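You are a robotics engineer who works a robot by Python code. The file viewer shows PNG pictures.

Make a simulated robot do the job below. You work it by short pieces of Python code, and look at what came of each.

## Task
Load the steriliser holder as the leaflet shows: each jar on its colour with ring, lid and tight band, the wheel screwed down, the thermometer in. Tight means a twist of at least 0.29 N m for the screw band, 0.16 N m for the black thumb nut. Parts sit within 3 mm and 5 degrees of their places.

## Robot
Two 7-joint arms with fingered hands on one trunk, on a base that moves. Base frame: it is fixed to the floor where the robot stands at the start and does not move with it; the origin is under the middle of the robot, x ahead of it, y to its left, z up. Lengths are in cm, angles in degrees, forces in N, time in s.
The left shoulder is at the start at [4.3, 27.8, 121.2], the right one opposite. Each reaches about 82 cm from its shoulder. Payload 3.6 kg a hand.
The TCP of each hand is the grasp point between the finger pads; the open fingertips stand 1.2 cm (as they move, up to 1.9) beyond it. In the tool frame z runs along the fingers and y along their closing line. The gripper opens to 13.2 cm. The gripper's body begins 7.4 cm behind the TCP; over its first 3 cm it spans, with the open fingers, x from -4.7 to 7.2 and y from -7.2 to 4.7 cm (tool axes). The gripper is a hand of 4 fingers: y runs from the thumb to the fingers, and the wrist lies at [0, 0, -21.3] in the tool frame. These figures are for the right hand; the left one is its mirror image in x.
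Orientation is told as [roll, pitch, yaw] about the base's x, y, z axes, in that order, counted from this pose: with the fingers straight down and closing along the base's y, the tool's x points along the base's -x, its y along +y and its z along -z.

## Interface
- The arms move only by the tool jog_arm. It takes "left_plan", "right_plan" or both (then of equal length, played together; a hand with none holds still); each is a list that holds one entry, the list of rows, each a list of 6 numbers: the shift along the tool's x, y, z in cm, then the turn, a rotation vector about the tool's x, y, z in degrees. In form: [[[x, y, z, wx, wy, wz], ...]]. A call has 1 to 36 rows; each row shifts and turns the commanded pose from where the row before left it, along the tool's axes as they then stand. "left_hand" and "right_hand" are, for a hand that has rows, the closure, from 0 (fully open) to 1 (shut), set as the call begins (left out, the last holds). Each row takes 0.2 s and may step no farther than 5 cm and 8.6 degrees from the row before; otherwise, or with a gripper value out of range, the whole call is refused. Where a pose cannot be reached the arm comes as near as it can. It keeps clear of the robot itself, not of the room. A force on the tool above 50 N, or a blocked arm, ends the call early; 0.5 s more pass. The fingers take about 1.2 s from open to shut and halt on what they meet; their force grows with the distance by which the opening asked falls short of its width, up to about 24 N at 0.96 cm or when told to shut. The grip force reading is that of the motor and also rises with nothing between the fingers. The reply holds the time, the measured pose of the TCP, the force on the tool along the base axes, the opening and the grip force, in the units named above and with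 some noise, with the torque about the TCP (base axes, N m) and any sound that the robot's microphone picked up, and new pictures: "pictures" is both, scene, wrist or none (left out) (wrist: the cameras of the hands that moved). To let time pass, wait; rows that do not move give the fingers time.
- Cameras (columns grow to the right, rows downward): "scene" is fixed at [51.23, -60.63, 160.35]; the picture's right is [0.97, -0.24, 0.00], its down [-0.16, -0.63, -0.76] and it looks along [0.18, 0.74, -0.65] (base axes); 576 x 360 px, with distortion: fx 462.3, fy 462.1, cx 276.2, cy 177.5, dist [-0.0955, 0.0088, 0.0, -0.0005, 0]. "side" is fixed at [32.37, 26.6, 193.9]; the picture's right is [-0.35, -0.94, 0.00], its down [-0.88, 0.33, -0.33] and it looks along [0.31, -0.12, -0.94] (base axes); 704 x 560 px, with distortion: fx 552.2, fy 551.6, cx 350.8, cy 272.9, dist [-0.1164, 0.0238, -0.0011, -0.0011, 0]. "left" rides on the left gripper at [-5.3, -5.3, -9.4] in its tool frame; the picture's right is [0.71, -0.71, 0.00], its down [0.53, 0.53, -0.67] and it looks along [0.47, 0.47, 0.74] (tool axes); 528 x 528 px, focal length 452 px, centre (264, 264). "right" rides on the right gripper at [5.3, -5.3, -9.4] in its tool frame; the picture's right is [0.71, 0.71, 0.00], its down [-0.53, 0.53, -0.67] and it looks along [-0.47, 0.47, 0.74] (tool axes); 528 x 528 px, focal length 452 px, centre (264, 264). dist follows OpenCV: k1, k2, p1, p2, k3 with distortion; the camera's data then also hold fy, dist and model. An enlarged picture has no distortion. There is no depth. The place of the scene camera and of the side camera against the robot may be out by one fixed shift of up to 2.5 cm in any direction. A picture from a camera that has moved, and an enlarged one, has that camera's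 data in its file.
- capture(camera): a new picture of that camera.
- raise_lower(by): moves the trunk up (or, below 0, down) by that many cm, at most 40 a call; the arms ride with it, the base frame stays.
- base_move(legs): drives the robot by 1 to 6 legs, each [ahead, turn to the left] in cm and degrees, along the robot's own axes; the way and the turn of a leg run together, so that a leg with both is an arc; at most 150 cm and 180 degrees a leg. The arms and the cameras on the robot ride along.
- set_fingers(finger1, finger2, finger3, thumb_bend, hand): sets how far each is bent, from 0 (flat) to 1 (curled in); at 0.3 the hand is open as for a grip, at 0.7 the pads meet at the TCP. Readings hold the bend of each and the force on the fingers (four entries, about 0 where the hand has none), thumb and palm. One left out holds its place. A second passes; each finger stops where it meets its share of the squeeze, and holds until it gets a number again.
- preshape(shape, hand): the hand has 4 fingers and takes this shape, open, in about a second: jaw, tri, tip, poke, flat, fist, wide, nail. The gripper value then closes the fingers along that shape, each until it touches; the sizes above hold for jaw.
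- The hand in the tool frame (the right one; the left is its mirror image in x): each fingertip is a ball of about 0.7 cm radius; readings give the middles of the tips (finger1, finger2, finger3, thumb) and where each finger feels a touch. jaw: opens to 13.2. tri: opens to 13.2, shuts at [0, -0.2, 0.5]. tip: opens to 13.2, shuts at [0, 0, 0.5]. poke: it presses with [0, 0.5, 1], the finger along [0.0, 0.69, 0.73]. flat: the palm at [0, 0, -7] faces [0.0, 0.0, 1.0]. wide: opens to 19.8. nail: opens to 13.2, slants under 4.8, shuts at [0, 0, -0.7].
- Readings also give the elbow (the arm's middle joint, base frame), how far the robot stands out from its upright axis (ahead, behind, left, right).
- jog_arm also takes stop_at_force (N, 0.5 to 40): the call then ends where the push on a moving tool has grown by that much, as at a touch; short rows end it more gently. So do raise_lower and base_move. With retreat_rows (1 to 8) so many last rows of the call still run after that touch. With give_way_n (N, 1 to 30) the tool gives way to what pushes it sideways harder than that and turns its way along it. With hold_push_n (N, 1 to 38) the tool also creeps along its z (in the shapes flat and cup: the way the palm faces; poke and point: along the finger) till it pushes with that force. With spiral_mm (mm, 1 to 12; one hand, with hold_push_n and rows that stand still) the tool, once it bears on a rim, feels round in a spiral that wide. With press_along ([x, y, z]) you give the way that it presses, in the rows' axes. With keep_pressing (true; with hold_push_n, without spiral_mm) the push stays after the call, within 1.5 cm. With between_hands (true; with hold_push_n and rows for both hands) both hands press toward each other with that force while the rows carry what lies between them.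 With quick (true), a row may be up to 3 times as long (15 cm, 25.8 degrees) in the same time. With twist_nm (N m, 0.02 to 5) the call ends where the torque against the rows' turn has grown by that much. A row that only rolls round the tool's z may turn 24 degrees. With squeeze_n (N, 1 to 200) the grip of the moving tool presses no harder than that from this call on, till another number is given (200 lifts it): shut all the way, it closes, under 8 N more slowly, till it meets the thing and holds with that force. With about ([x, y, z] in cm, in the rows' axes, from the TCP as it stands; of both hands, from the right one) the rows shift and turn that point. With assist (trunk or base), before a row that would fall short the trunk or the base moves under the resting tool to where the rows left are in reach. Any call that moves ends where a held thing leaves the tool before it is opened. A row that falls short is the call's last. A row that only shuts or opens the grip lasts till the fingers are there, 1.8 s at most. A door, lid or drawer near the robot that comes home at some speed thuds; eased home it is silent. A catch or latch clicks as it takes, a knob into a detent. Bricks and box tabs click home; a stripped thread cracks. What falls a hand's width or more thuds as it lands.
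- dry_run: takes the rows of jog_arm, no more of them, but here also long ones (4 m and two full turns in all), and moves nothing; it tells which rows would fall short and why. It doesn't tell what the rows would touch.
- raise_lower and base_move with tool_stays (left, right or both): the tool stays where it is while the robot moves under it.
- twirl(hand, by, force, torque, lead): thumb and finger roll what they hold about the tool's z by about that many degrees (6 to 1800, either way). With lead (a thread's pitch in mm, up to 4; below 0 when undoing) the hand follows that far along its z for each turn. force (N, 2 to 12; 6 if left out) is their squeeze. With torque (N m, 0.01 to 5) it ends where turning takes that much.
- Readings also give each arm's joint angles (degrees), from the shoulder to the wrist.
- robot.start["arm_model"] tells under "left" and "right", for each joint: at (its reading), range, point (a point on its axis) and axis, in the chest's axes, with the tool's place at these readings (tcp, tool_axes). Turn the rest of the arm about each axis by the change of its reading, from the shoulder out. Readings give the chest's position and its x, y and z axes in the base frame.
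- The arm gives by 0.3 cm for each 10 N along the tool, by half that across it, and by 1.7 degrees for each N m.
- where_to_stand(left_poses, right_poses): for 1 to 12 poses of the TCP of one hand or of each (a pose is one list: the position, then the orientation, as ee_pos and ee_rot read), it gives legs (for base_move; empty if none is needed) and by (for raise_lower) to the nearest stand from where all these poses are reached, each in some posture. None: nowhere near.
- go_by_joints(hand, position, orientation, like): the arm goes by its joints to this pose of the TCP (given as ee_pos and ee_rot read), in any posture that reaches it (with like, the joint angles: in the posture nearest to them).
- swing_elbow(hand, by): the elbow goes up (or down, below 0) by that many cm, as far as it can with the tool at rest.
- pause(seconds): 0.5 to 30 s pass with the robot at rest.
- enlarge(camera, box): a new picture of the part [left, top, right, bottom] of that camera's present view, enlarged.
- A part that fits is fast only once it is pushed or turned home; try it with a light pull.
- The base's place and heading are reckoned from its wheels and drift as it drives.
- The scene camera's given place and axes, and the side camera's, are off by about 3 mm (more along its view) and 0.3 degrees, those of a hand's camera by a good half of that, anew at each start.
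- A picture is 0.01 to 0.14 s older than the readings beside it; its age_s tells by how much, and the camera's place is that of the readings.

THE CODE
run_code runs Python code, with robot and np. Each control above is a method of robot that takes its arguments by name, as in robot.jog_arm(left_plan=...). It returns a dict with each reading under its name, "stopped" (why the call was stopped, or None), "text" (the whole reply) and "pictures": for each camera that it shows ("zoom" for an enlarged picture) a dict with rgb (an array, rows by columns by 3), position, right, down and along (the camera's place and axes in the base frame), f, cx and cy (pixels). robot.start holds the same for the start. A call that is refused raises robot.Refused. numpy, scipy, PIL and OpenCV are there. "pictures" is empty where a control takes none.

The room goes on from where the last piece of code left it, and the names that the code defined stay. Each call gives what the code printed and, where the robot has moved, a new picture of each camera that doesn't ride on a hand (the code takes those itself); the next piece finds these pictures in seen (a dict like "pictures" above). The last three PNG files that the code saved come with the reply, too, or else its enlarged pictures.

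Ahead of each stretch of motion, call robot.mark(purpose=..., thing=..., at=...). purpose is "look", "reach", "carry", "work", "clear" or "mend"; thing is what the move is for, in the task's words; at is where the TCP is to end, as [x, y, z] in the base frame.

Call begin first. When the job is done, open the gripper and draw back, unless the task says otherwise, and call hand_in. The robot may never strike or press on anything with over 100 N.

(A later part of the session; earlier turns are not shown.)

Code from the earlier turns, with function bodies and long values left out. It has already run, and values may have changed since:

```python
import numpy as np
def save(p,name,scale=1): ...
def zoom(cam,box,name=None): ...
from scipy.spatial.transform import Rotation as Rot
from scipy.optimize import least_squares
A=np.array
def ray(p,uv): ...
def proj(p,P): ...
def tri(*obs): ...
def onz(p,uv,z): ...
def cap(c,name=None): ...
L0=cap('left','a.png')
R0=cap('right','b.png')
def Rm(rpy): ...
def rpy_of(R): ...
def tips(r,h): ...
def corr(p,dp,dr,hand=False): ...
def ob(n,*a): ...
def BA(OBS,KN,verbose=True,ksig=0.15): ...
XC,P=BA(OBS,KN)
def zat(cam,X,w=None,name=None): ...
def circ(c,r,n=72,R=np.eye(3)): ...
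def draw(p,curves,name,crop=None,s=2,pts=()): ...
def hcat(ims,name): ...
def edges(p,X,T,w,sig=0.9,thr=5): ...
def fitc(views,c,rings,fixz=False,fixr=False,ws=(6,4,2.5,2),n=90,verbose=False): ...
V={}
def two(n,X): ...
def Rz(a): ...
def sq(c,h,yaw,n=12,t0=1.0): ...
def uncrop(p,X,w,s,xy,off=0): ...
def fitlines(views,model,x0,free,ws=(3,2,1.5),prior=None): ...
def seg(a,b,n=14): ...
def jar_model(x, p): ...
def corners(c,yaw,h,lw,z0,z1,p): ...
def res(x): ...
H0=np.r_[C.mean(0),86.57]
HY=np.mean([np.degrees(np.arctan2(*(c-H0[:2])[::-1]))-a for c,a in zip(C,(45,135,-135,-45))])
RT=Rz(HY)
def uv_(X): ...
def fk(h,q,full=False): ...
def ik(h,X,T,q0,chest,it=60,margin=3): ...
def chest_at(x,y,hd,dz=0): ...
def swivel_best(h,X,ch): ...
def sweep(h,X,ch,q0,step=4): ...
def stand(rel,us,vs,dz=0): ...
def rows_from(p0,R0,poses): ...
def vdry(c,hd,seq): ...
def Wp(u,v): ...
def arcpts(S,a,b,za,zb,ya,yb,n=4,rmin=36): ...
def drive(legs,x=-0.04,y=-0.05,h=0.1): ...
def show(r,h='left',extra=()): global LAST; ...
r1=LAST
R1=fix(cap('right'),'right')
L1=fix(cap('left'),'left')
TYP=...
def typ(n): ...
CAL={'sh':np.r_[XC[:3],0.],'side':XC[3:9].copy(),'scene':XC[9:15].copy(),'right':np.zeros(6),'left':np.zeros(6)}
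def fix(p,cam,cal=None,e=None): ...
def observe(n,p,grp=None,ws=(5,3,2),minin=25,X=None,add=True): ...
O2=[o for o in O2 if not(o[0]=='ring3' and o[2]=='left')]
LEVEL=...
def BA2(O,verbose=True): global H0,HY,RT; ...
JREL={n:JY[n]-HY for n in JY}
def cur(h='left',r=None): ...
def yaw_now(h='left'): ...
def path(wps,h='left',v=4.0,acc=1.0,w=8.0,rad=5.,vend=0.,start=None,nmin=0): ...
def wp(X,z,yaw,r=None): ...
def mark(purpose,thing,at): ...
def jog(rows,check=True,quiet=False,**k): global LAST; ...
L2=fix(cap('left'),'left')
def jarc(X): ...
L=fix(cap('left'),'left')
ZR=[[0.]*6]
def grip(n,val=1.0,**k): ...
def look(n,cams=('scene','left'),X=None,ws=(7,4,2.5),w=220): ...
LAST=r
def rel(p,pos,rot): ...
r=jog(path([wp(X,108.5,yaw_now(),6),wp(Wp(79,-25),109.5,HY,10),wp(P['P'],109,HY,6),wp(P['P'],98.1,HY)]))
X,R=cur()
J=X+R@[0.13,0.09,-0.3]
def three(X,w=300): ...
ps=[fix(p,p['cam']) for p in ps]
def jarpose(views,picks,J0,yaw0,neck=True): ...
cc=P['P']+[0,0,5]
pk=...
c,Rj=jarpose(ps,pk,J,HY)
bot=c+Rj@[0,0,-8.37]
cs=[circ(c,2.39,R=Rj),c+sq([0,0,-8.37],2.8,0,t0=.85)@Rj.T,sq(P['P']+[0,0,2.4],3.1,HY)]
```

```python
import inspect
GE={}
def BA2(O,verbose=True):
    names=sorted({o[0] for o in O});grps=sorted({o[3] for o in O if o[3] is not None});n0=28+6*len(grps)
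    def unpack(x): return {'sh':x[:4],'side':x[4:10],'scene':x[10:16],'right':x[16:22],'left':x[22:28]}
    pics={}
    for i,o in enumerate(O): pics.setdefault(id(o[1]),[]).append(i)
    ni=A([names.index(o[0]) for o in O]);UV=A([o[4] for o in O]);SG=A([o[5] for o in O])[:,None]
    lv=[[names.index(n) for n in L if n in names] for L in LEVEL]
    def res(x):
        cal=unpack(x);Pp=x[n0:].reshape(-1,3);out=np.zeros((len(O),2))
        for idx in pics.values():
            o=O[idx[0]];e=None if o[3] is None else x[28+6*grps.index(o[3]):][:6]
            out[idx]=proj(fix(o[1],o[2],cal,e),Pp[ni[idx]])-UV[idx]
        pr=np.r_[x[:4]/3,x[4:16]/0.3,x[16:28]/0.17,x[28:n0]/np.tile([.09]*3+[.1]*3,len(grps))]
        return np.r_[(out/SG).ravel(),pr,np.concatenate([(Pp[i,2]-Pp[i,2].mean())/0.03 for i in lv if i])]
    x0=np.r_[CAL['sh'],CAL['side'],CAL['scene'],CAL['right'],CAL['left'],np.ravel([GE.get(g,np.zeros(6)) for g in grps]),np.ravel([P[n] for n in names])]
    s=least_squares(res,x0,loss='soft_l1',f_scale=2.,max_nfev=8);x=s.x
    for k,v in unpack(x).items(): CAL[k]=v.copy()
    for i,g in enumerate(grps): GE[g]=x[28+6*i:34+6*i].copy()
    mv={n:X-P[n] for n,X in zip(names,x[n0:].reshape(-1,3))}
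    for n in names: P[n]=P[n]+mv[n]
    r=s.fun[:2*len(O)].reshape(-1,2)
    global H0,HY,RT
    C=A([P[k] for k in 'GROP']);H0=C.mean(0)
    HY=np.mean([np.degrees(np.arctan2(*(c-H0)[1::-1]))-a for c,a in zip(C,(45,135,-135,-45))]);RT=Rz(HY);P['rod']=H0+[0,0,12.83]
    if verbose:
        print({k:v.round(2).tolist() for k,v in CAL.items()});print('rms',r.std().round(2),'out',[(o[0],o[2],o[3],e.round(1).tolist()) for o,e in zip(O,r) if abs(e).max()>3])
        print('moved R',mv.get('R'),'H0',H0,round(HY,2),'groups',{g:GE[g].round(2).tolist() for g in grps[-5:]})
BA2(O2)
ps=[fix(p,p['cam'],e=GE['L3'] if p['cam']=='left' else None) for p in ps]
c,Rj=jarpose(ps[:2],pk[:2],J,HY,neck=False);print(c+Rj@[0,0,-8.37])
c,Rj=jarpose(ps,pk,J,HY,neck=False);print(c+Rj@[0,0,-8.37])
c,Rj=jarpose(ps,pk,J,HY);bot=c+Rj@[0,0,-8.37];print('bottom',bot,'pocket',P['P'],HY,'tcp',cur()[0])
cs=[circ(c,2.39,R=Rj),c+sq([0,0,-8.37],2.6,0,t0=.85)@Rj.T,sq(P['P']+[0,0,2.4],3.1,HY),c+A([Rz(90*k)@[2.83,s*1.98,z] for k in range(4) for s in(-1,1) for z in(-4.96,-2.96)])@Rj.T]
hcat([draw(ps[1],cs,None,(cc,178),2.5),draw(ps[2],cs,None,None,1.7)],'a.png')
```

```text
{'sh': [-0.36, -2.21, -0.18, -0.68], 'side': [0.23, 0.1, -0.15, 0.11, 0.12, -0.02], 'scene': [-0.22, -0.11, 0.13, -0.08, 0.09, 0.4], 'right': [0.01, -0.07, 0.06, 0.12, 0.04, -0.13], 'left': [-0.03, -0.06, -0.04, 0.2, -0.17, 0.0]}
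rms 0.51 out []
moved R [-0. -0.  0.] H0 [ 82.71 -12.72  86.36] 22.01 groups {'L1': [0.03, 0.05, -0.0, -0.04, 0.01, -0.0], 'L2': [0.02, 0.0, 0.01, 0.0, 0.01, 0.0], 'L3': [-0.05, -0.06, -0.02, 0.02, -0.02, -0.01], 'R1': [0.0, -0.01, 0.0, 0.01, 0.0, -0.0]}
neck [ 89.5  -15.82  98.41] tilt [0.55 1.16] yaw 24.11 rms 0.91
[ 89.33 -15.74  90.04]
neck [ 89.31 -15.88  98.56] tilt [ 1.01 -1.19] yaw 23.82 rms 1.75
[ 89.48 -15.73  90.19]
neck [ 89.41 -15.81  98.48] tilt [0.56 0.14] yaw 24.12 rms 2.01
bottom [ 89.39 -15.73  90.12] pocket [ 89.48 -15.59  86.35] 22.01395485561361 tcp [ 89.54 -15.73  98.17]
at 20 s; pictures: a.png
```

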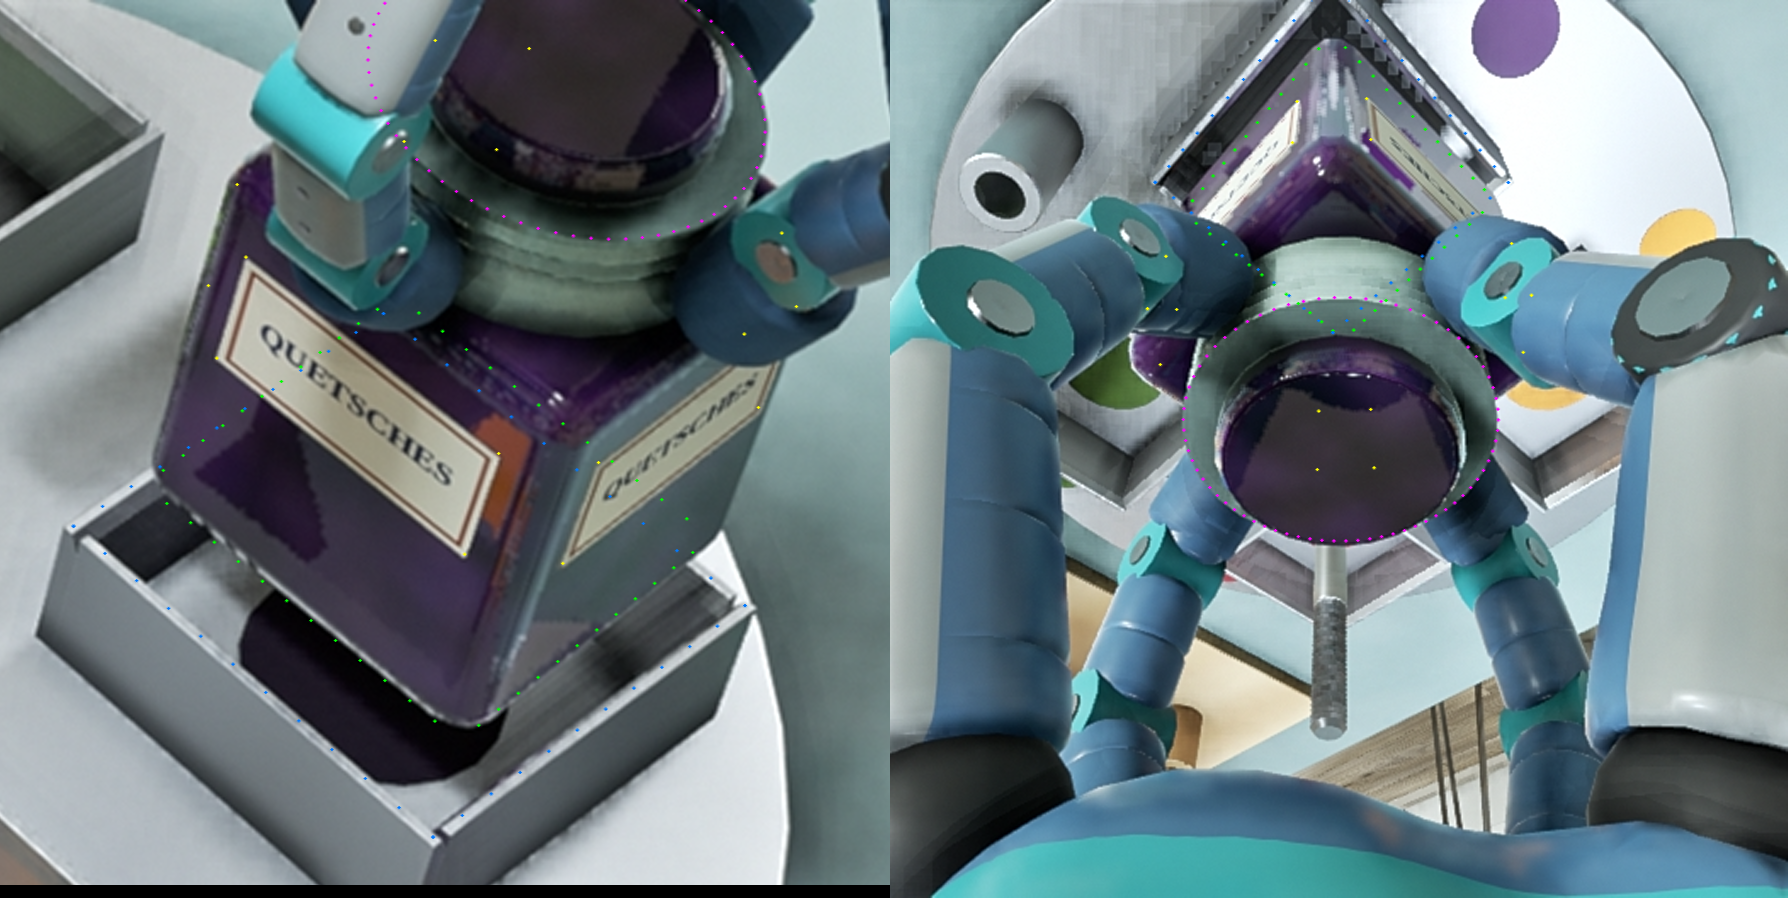

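```python
def lower(d,dyaw,depth,first=1.0,step=0.45,tilt=(0,0),slow=0.6,sstep=0.15):
    """rows: shift by d (base xy) and turn while sinking by 'first', then straight down to 'depth'"""
    X,R=cur();poses=[];n=max(2,int(np.ceil(first/step)),int(np.ceil(abs(dyaw)/3)));R1=R
    for i in range(1,n+1):
        f=i/n;R1=Rot.from_rotvec(np.radians([tilt[0]*f,tilt[1]*f,dyaw*f])).as_matrix()@R;poses.append((X+[d[0]*f,d[1]*f,-first*f],R1))
    z=first
    while z<depth-1e-6:
        z=min(depth,z+(step if z+step<depth-slow else sstep));poses.append((X+[d[0],d[1],-z],R1))
    return rows_from(X,R,poses)
r=jog(lower([0.09,0.16],-2.0,4.1,slow=0.7),stop_at_force=5)
r=robot.pause(seconds=0.5);show(r)
ps=[zat('scene',P['P']+[0,0,5])];N=P['P']+[0,0,8.37];print(observe('jpn',ps[0],X=N,add=False),N)
draw(ps[0],jarc(N),'a.png',None,2)
```

```text
t 23.5 stop: stopped in row 14 (left hand): the force on the tool changed by as much as was asked; the commanded pose now lies on the row's line, as far along as the tool got | [89.61, -15.47, 94.46] [-0.2, -0.1, 20.2] F [0.1, 0.5, 1.6] T [-0.03, -0.04, 0.0] open 4.21 grip 16.6 [13.4, 14.8, 15.8, 0.1, 15.6, 0.0]
   q [78.9, 30.2, -66.2, 41.2, -98.0, 87.0, -24.0] elbow [67.38, 3.27, 117.74] chest z 119.78
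   left_touch [[-2.39, 0.09, 0.49], [0.13, 2.4, 0.54], [2.35, -0.08, 0.53], [-0.09, -2.31, 0.46]]
t 24.0 stop: None | [89.61, -15.47, 94.46] [-0.2, -0.1, 20.2] F [0.8, 0.6, 0.9] T [-0.02, -0.03, -0.03] open 4.21 grip 15.8 [13.5, 14.7, 15.7, 0.0, 15.6, 0.0]
   q [78.9, 30.2, -66.2, 41.2, -98.0, 87.0, -24.0] elbow [67.38, 3.27, 117.74] chest z 119.79
   left_mean force [0.01, 0.56, 0.76]
   left_touch [[-2.39, 0.13, 0.5], [0.08, 2.4, 0.48], [2.37, -0.08, 0.46], [-0.08, -2.44, 0.53]]
   right_mean force [0.35, -0.51, -0.28]
(array([ 89.56, -15.51,  94.72]), (92, 0.66)) [ 89.48 -15.59  94.72]
at 24 s; pictures: scene, side, a.png
```

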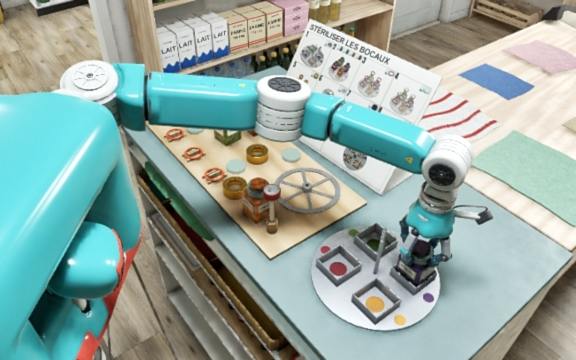

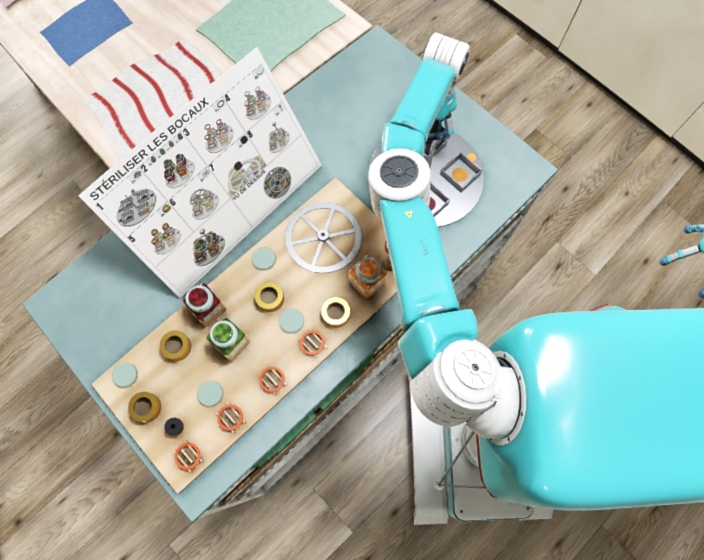

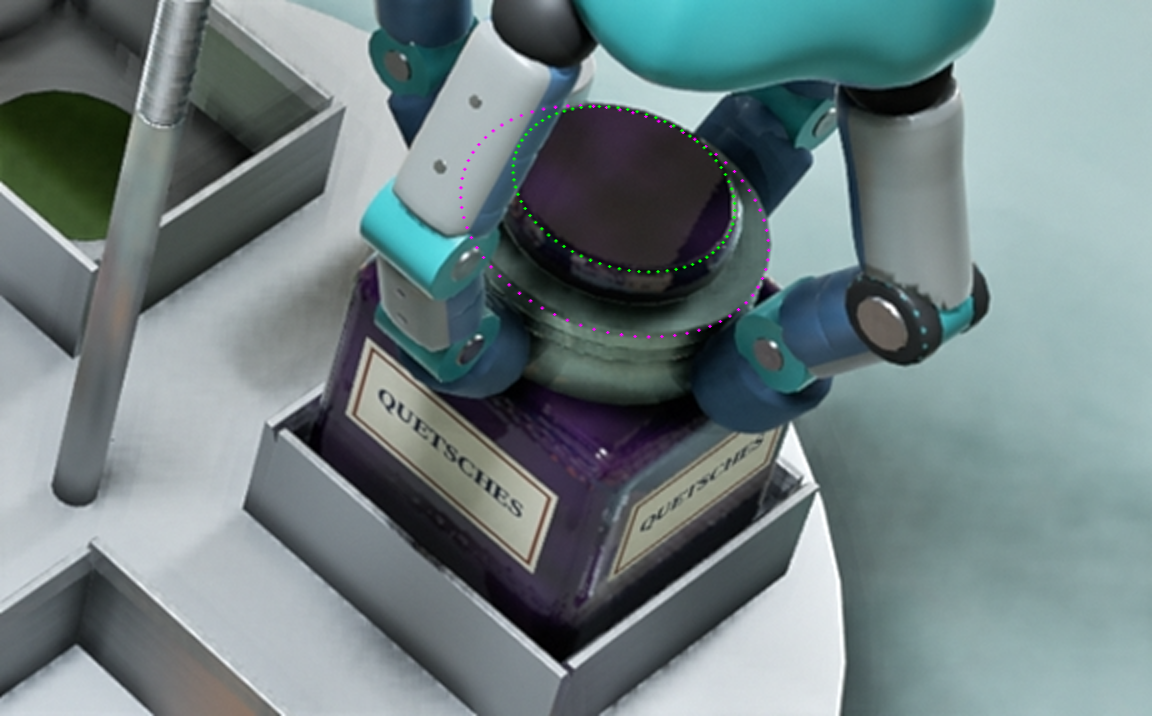

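```python
def BA2(O,verbose=True):
    names=sorted({o[0] for o in O});grps=sorted({o[3] for o in O if o[3] is not None});n0=28+6*len(grps)
    def unpack(x): return {'sh':x[:4],'side':x[4:10],'scene':x[10:16],'right':x[16:22],'left':x[22:28]}
    pics={}
    for i,o in enumerate(O): pics.setdefault(id(o[1]),[]).append(i)
    ni=A([names.index(o[0]) for o in O]);UV=A([o[4] for o in O]);SG=A([o[5] for o in O])[:,None]
    lv=[[names.index(n) for n in L if n in names] for L in LEVEL]
    def res(x):
        cal=unpack(x);Pp=x[n0:].reshape(-1,3);out=np.zeros((len(O),2))
        for idx in pics.values():
            o=O[idx[0]];e=None if o[3] is None else x[28+6*grps.index(o[3]):][:6]
            out[idx]=proj(fix(o[1],o[2],cal,e),Pp[ni[idx]])-UV[idx]
        pr=np.r_[x[:4]/3,x[4:16]/0.3,x[16:28]/0.17,x[28:n0]/np.tile([.09]*3+[.1]*3,len(grps))]
        return np.r_[(out/SG).ravel(),pr,np.concatenate([(Pp[i,2]-Pp[i,2].mean())/0.03 for i in lv if i])]
    x=np.r_[CAL['sh'],CAL['side'],CAL['scene'],CAL['right'],CAL['left'],np.ravel([GE.get(g,np.zeros(6)) for g in grps]),np.ravel([P[n] for n in names])]
    r=res(x);J=np.stack([(res(x+1e-4*e)-r)/1e-4 for e in np.eye(len(x))],1);m=2*len(O)
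    for it in range(12):
        w=np.ones(len(r))
        if it>1: w[:m]=1/np.sqrt(1+(r[:m]/2.5)**2)
        x=x-np.linalg.lstsq(J*w[:,None],r*w,rcond=None)[0];r=res(x)
    for k,v in unpack(x).items(): CAL[k]=v.copy()
    for i,g in enumerate(grps): GE[g]=x[28+6*i:34+6*i].copy()
    mv={n:X-P[n] for n,X in zip(names,x[n0:].reshape(-1,3))}
    for n in names: P[n]=P[n]+mv[n]
    r=r[:m].reshape(-1,2)
    global H0,HY,RT
    C=A([P[k] for k in 'GROP']);H0=C.mean(0)
    HY=np.mean([np.degrees(np.arctan2(*(c-H0)[1::-1]))-a for c,a in zip(C,(45,135,-135,-45))]);RT=Rz(HY);P['rod']=H0+[0,0,12.83]
    if verbose:
        print({k:v.round(2).tolist() for k,v in CAL.items()});print('rms',r.std().round(2),'out',[(o[0],o[2],o[3],e.round(1).tolist()) for o,e in zip(O,r) if abs(e).max()>3])
        print('moved R',mv.get('R'),'H0',H0,round(HY,2),'groups',{g:GE[g].round(2).tolist() for g in grps[-5:]})
BA2(O2)
MP=A([-5.37,-5.40,-9.43]);MR=A([[0.7072,-0.7071,0.0],[0.5265,0.5268,-0.6670],[0.4716,0.4718,0.7450]]).T
u_,_,v_=np.linalg.svd(MR);MR=u_@v_
MC=np.zeros(3)   # extra mount shift in the tool frame
def tcam(p,r=None):
    X,R=cur(r=r);q=dict(p.get('raw',p));q['position']=X+R@(MP+MC);q['right'],q['down'],q['along']=(R@MR).T
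    q=corr(q,CAL['left'][:3],CAL['left'][3:],True);q['raw']=p.get('raw',p);q['cam']='left';return q
def tz(X,w=260):
    f=tcam(cap('left'));u,v=proj(f,X)[0];l=np.clip(u-w/2,0,528-w);t=np.clip(v-w/2,0,528-w)
    return tcam(zoom('left',[round(l),round(t),round(l)+w,round(t)+w]))
X,R=cur();N=P['P']+[0,0,8.37];p=tz(N)
for fz in (True,False):
    c,rs,q=fitc([p],X+[0,0,0.27],TYP['j'],fixz=fz,fixr=True,ws=(14,8,4,2.5));print(R.T@(c-X),q)
print(LAST['left_fingertips']);draw(p,jarc(c),'a.png',None,1.5)
```

```text
{'sh': [-0.31, -2.22, -0.18, -0.76], 'side': [0.24, 0.05, -0.18, 0.09, 0.13, -0.02], 'scene': [-0.25, -0.08, 0.18, -0.09, 0.09, 0.4], 'right': [0.0, -0.05, 0.03, 0.07, 0.03, -0.07], 'left': [0.05, -0.0, -0.07, 0.18, -0.18, 0.08]}
rms 0.29 out []
moved R [-0.05 -0.06  0.12] H0 [ 82.65 -12.79  86.48] 21.94 groups {'L1': [0.03, 0.06, -0.04, 0.03, -0.05, 0.02], 'L2': [0.04, -0.02, 0.04, 0.02, -0.0, 0.01], 'L3': [-0.05, -0.05, -0.01, 0.01, -0.02, -0.0], 'R1': [0.0, -0.01, 0.01, 0.02, 0.01, -0.03]}
[ 0.12  0.2  -0.27] (52, 0.88)
[ 0.02 -0.01 -0.58] (85, 0.87)
[[-2.67, -0.02, 0.47], [0.01, 2.8, 0.51], [2.75, -0.02, 0.55], [0.02, -2.78, 0.45]]
at 24 s; pictures: a.png
```

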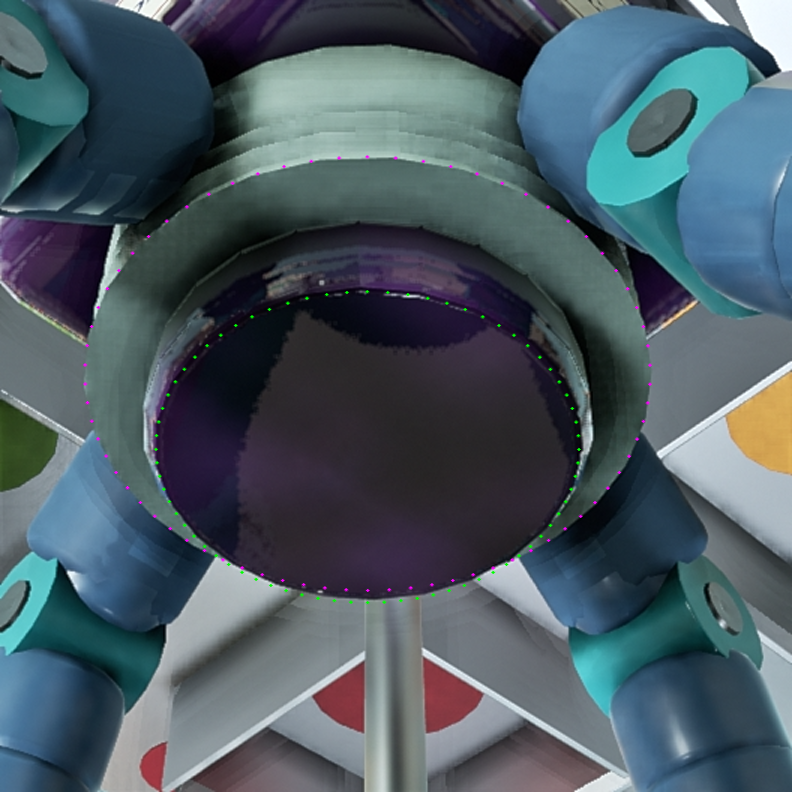

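```python
def opn(w): return float(np.clip(1-w/13.2,0,1))
X,R=cur();yj=HY+JREL['jg'];G=P['jgn']
mark('reach','green jar',G-[0,0,.3])
rows=ZR*2+path([wp(X,103,yaw_now(),4),wp(Wp(78,-20),104,HY,14),wp(G,102,yj,4),wp(G,G[2]-0.3,yj)])
r=jog(rows,left_hand=0.51)
def relfit(n,X0,ws=(14,8,4,2.5),w=260,name=None):
    X,R=cur();p=tz(X0,w)
    c,_,q=fitc([p],X0,typ(n),fixz=True,fixr=True,ws=ws);c2,_,q2=fitc([p],c,typ(n),fixr=True,ws=(4,2.5))
    print('  ',n,'in tool: z given',R.T@(c-X),q,' z free',R.T@(c2-X),q2,' world',c)
    im=draw(p,[circ(c+[0,0,g[0]],g[1]) for g in typ(n)],name,None,1.5)
    return c,c2,p,im
c,c2,p,im=relfit('jgn',G,name='a.png')
V['jpH']=[zat('side',P['P']+[0,0,6]),zat('scene',P['P']+[0,0,6])];print('purple jar',fitc(V['jpH'],P['P']+[0,0,8.37],TYP['j'],fixr=True),P['P'])
```

```text
t 31.0 stop: None | [62.25, 38.38, 95.07] [0.2, 0.0, 28.4] F [0.6, 0.1, 0.2] T [-0.02, -0.04, 0.0] open 6.39 grip 0.1 [0.0, 0.0, 0.0, 0.1, 0.1, 0.1]
   q [40.9, 128.4, -87.3, 109.4, -63.2, 46.2, -60.7] elbow [40.71, 36.33, 135.88] chest z 119.69
   jgn in tool: z given [ 0.19  0.23 -0.11] (70, 0.7)  z free [ 0.16  0.16 -0.2 ] (75, 0.95)  world [61.97 38.49 95.18]
purple jar (array([ 89.49, -15.58,  94.82]), array([2.39, 1.82, 1.71]), (302, 0.27)) [ 89.4  -15.66  86.48]
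at 31 s; pictures: scene, side, a.png
```

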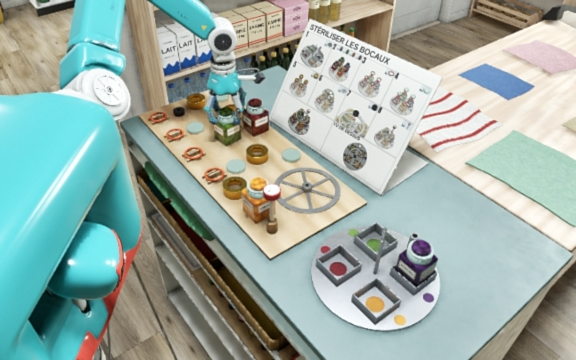

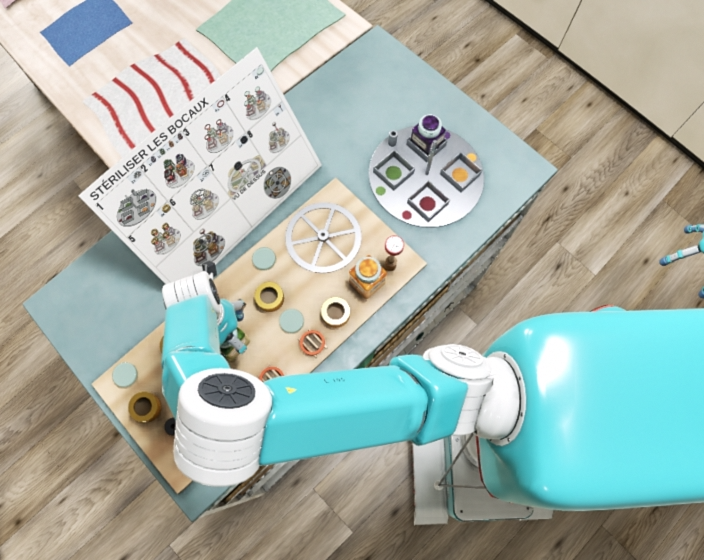

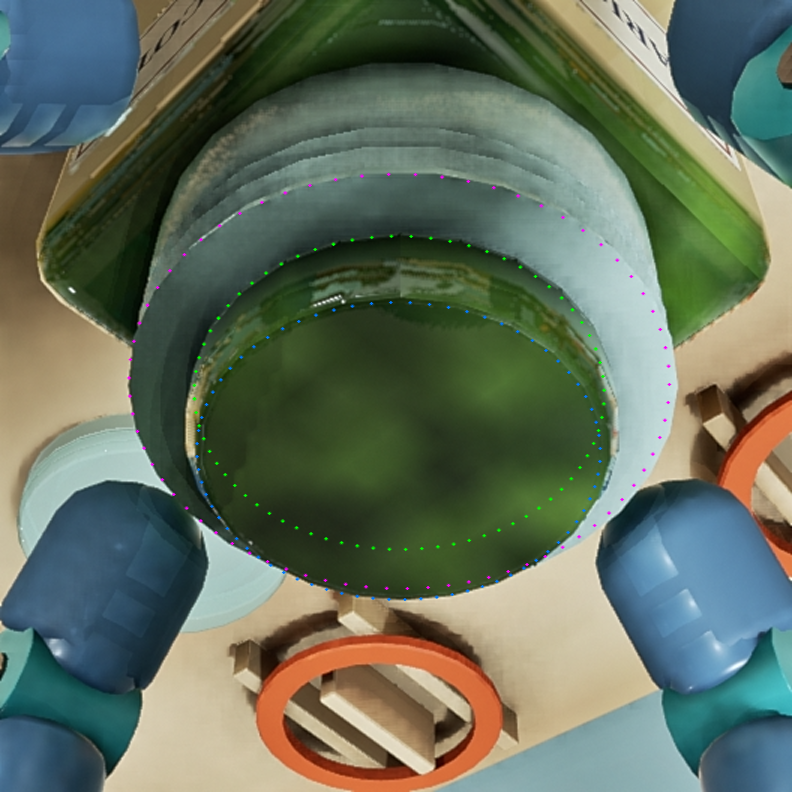

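```python
def nudge(d,rz=0.):
    return jog([[float(d[0]),float(d[1]),float(d[2]),0,0,float(rz)]],check=False)
nudge([0.12,0.12,0.2]);r=grip(16)
X,R=cur()
mark('carry','green jar',[*P['G'][:2],94.5])
r=jog(path([wp(X,107.5,yaw_now(),6),wp(Wp(77,-15),108.5,HY+2,12),wp(P['G'],108,HY,6),wp(P['G'],98.2,HY)]))
def jarviews(k):
    cc=P[k]+[0,0,6.5];ps=[zat('side',cc),zat('scene',cc),tcam(cap('left'))]
    X,R=cur();J=X+R@[0.05,0.05,-0.4]
    cs=[circ(J,2.39),J+A([Rz(HY+90*k)@[2.83,s*1.98,z] for k in range(4) for s in(-1,1) for z in(-4.96,-2.96)]),sq(J-[0,0,8.37],2.6,HY,t0=.85),sq(P[k]+[0,0,2.4],3.1,HY)]
    hcat([draw(ps[0],cs,None,(cc,190),2.3),draw(ps[1],cs,None,(cc,178),2.5)],'a.png');draw(ps[2],cs,'b.png',None,1.7)
    return ps,cc,J
ps,cc,J=jarviews('G')
```

```text
t 31.6 stop: None | [62.12, 38.58, 94.8] [0.2, 0.0, 28.4] F [-0.1, -0.2, 0.1] T [-0.02, 0.0, 0.01] open 6.39 grip 0.0 [0.1, 0.0, 0.0, 0.0, 0.0, 0.0]
   q [40.8, 128.3, -87.7, 109.6, -63.2, 45.6, -60.8] elbow [40.92, 36.15, 135.43] chest z 119.69
t 33.2 stop: None | [62.15, 38.56, 94.75] [0.2, 0.1, 28.4] F [0.7, -0.5, -0.1] T [-0.04, -0.02, -0.01] open 4.17 grip 15.7 [12.9, 14.9, 13.8, 0.0, 15.5, 0.0]
   q [40.8, 128.3, -87.7, 109.6, -63.2, 45.5, -60.8] elbow [40.66, 36.09, 135.58] chest z 119.69
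   left_mean force [0.06, -0.42, 0.38]
   left_touch [[-2.27, 0.12, 0.49], [0.02, 2.52, 0.57], [2.42, 0.03, 0.54], [0.02, -2.3, 0.54]]
   right_mean force [-0.09, -0.01, -0.1]
   tips [[-2.68, -0.04, 0.51], [0.02, 2.94, 0.55], [2.83, -0.03, 0.45], [-0.03, -2.61, 0.56]] centre [np.float64(0.07499999999999996), np.float64(0.16500000000000004)]
t 39.0 stop: None | [85.72, -5.94, 98.4] [0.2, 0.0, 22.2] F [-1.3, 0.7, -3.0] T [-0.02, 0.0, 0.01] open 4.19 grip 15.8 [12.9, 15.6, 14.7, 0.1, 14.6, 0.0]
   q [70.4, 52.7, -59.3, 75.3, -96.9, 93.2, -12.3] elbow [67.06, 16.1, 118.58] chest z 120.07
   left_touch [[-2.28, 0.05, 0.52], [0.04, 2.54, 0.36], [2.35, 0.07, 0.44], [0.03, -2.36, 0.5]]
at 39 s; pictures: scene, side, a.png, b.png
```

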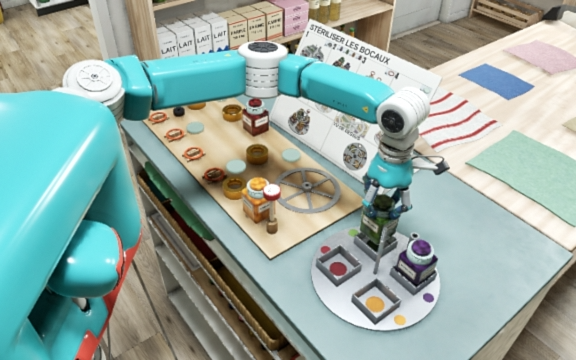

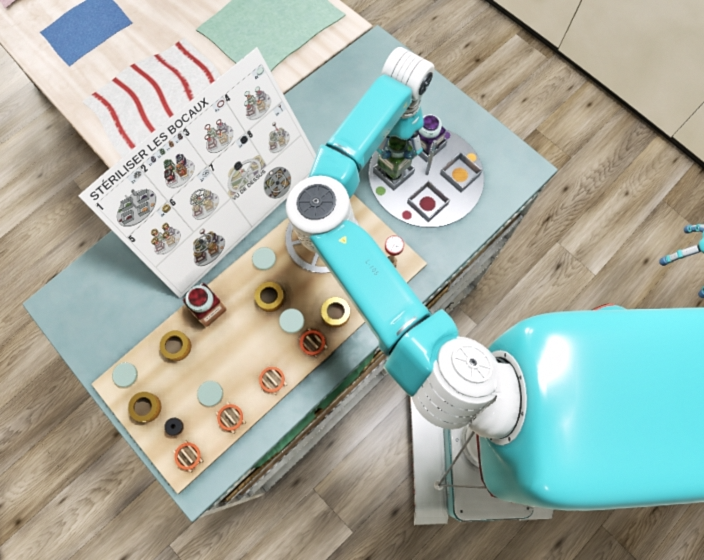

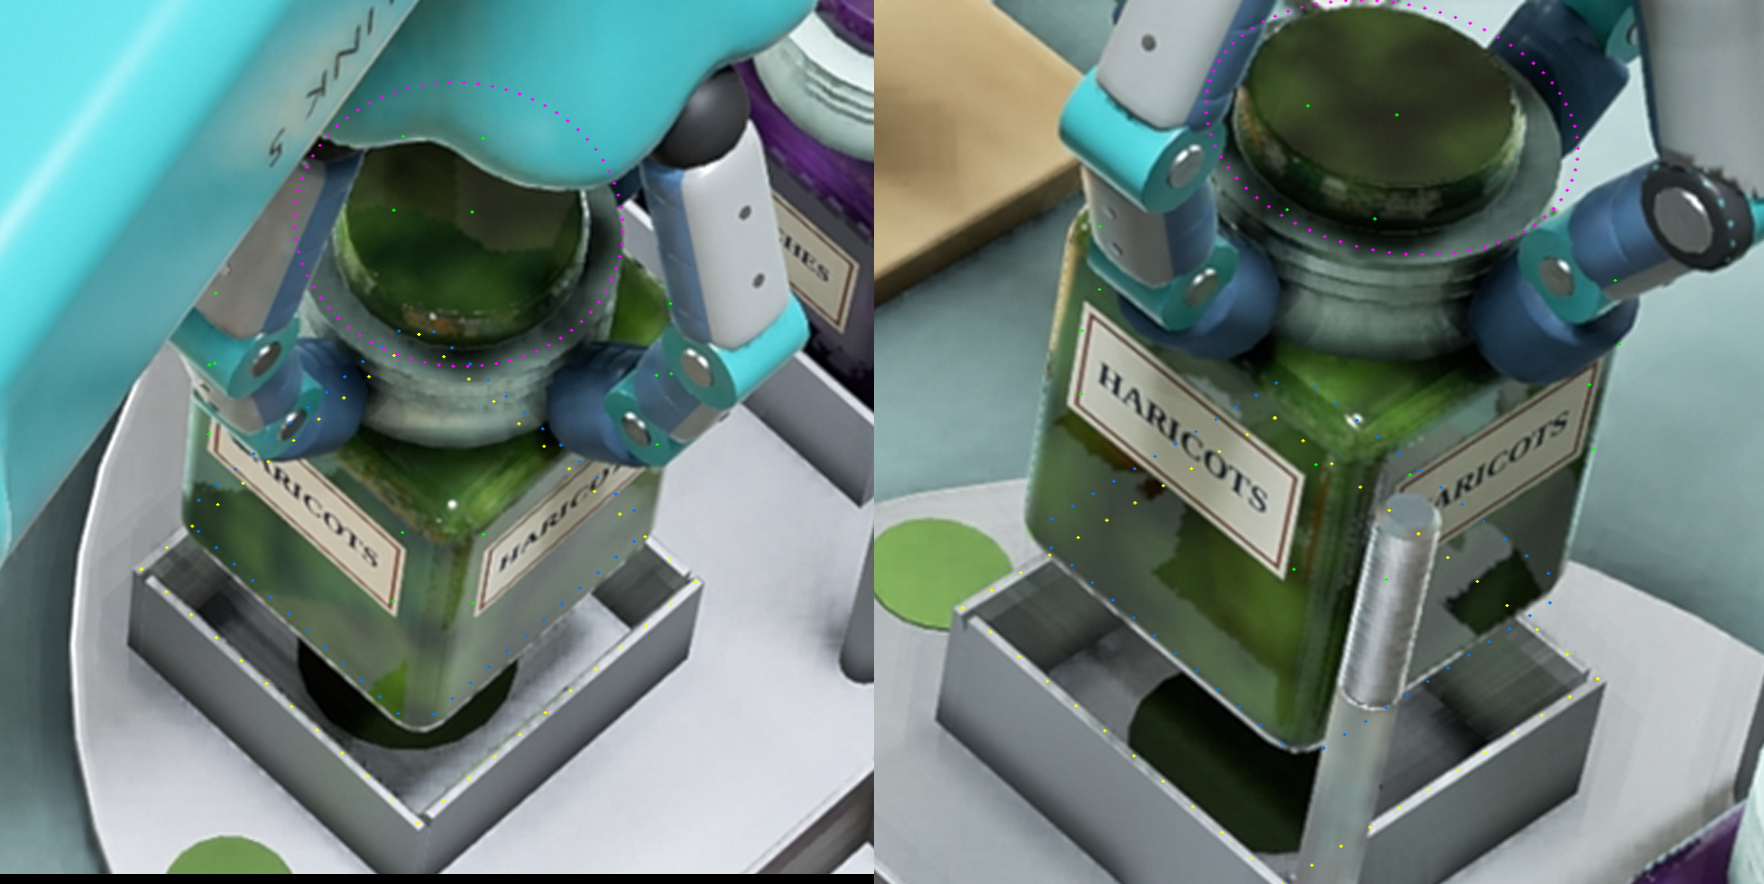

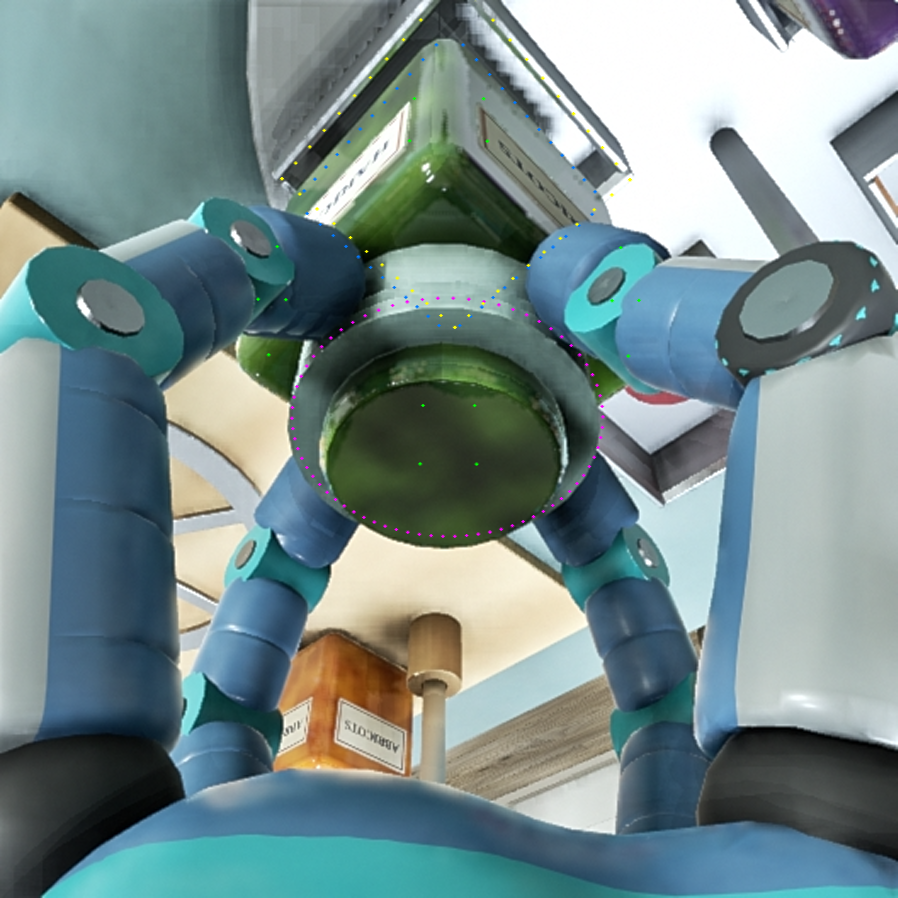

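```python
def jarfit(ps,cc,J,k,a,b):
    pk=[[uncrop(ps[0],cc,190,2.3,q) for q in a],[uncrop(ps[1],cc,178,2.5,q,874) for q in b]]
    c,Rj=jarpose(ps[:2],pk,J,HY,neck=False);bot=c+Rj@[0,0,-8.37];mid=c+Rj@[0,0,-7]
    yaw=np.degrees(np.arctan2(Rj[1,0],Rj[0,0]));print('bottom',bot,'pocket',P[k],'tcp',cur()[0],'corr',(P[k]-mid)[:2],HY-yaw)
    return (P[k]-mid)[:2],HY-yaw,bot[2]-P[k][2]
d,dy,dep=jarfit(ps,cc,J,'G',[(405,545),(397,616),(207,446),(487,545),(474,616)],[(1085,303),(1305,473),(1285,579),(1067,405),(1581,457)])
```

```text
neck [85.51 -5.9  98.63] tilt [ 0.17 -0.11] yaw 22.43 rms 0.67
bottom [85.53 -5.88 90.26] pocket [85.53 -6.03 86.48] tcp [85.72 -5.94 98.4 ] corr [ 0.   -0.15] -0.49925482639548235
at 39 s; pictures: none, as the robot has not moved
```

```python
z0=cur()[0][2]
r=jog(lower(d,dy,dep+0.35,slow=0.7),stop_at_force=5)
went=z0-cur()[0][2];print('went',went,'expected',dep)
assert went>dep-0.3
X,R=cur();yj=HY+JREL['jo']+31;G=P['jon']
mark('reach','orange jar',G-[0,0,.25])
rows=ZR*2+path([wp(X,104,yaw_now(),5),wp(G,105,yj,3.5),wp(G,G[2]-0.25,yj)])
r=jog(rows,left_hand=0.52)
c,c2,p,im=relfit('jon',G,name='a.png')
V['jgH']=[zat('side',P['G']+[0,0,6]),zat('scene',P['G']+[0,0,6])];print('green jar',fitc(V['jgH'],P['G']+[0,0,8.37],TYP['j'],fixr=True),P['G'])
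zat('scene',G,name='b.png');print(yj)
```

```text
t 42.5 stop: stopped in row 14 (left hand): the force on the tool changed by as much as was asked; the commanded pose now lies on the row's line, as far along as the tool got | [85.79, -6.27, 94.49] [0.2, 0.0, 21.6] F [-0.3, 1.2, 0.3] T [0.0, -0.04, 0.01] open 4.14 grip 16.1 [13.8, 16.7, 15.6, 0.1, 14.9, 0.0]
   q [67.5, 50.9, -60.8, 74.0, -98.9, 89.4, -13.2] elbow [67.04, 15.8, 116.97] chest z 120.07
   left_touch [[-2.24, 0.12, 0.44], [0.0, 2.48, 0.46], [2.39, 0.05, 0.45], [0.0, -2.3, 0.5]]
went 3.910000000000011 expected 3.777849627838876
t 48.2 stop: None | [63.88, 9.13, 94.93] [0.0, 0.1, 52.0] F [-0.6, 0.0, 0.2] T [-0.02, -0.02, 0.01] open 6.34 grip 0.1 [0.0, 0.1, 0.1, 0.0, 0.0, 0.1]
   q [41.1, 95.2, -52.8, 136.0, -94.7, 74.3, 36.2] elbow [53.45, 34.95, 124.21] chest z 120.07
   jon in tool: z given [-0.01 -0.02 -0.24] (55, 0.89)  z free [-0.06 -0.12 -0.37] (83, 0.76)  world [63.9   9.13 95.17]
green jar (array([85.46, -6.09, 94.84]), array([2.39, 1.82, 1.71]), (307, 0.26)) [85.53 -6.03 86.48]
52.10632992044006
at 48 s; pictures: scene, side, a.png, b.png
```

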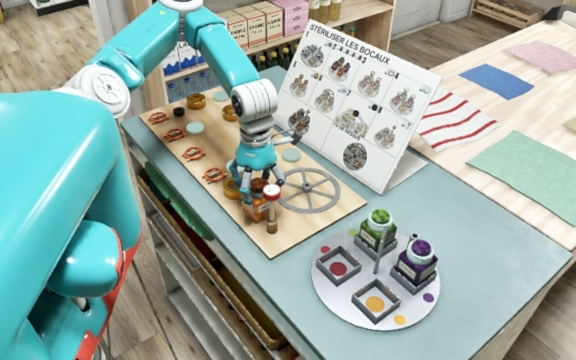

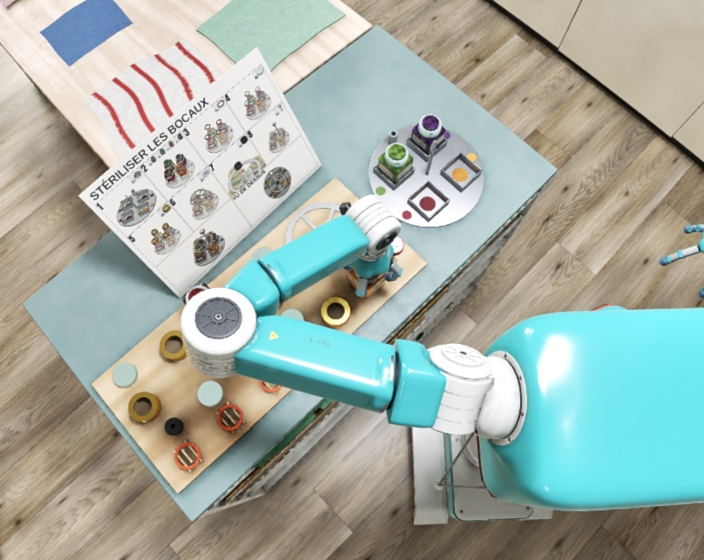

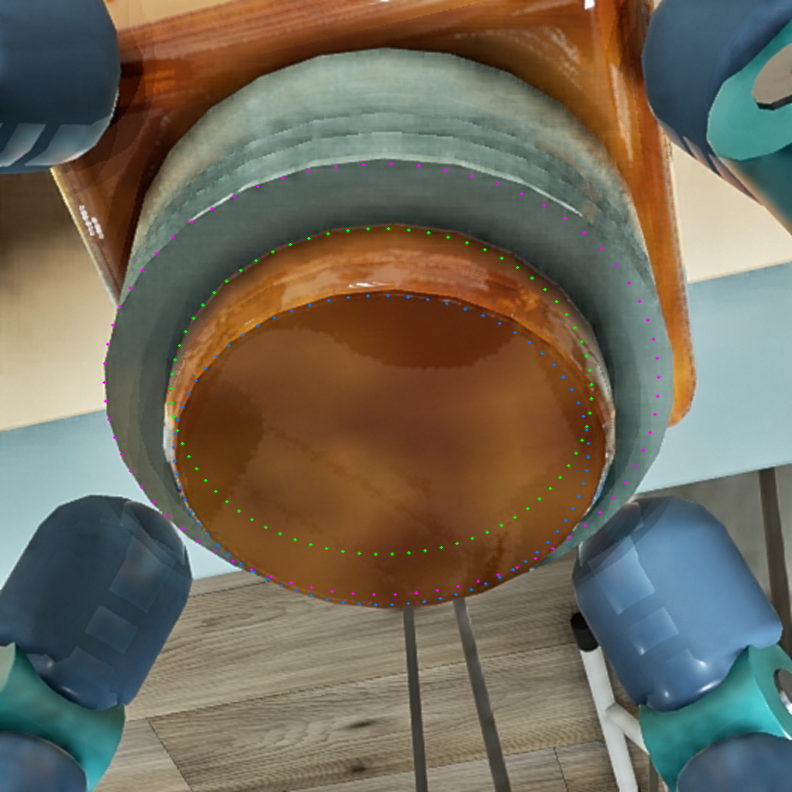

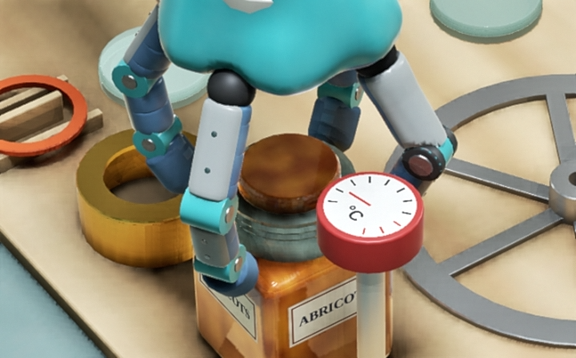

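```python
r=grip(16)
X,R=cur();yo=HY+31
mark('carry','orange jar',[*P['O'][:2],94.6])
r=jog(path([wp(X,110,yaw_now(),3),wp(P['O'],109,yo,7),wp(P['O'],98.3,yo)]))
ps,cc,J=jarviews('O')
```

```text
t 49.5 stop: None | [63.88, 9.01, 94.86] [0.0, 0.1, 52.0] F [0.7, 0.0, 0.2] T [-0.03, -0.02, 0.01] open 4.5 grip 15.7 [4.6, 4.7, 3.7, 0.0, 4.7, 0.0]
   q [41.2, 95.1, -52.8, 135.9, -94.6, 74.4, 36.1] elbow [53.45, 34.95, 124.21] chest z 120.07
   left_mean force [0.35, 0.04, 0.15]
   left_touch [[-2.38, -0.01, 0.49], [-0.02, 2.24, 0.57], [2.25, 0.03, 0.44], [-0.06, -2.47, 0.61]]
   right_mean force [0.05, -0.08, 0.1]
   tips [[-2.92, 0.01, 0.54], [0.01, 2.77, 0.46], [2.76, 0.05, 0.56], [0.05, -2.88, 0.51]] centre [np.float64(-0.08000000000000007), np.float64(-0.05499999999999994)]
t 54.2 stop: None | [79.94, -19.47, 98.23] [0.0, 0.0, 52.9] F [0.5, -0.7, -2.6] T [0.02, 0.05, 0.0] open 4.4 grip 16.6 [14.0, 13.9, 13.1, 0.0, 14.5, 0.0]
   q [78.5, 37.3, -66.3, 73.6, -95.9, 91.7, 34.2] elbow [67.89, 6.67, 119.24] chest z 120.06
   left_touch [[-2.36, 0.02, 0.51], [-0.04, 2.16, 0.49], [2.32, 0.0, 0.37], [0.0, -2.49, 0.46]]
at 54 s; pictures: scene, side, a.png, b.png
```

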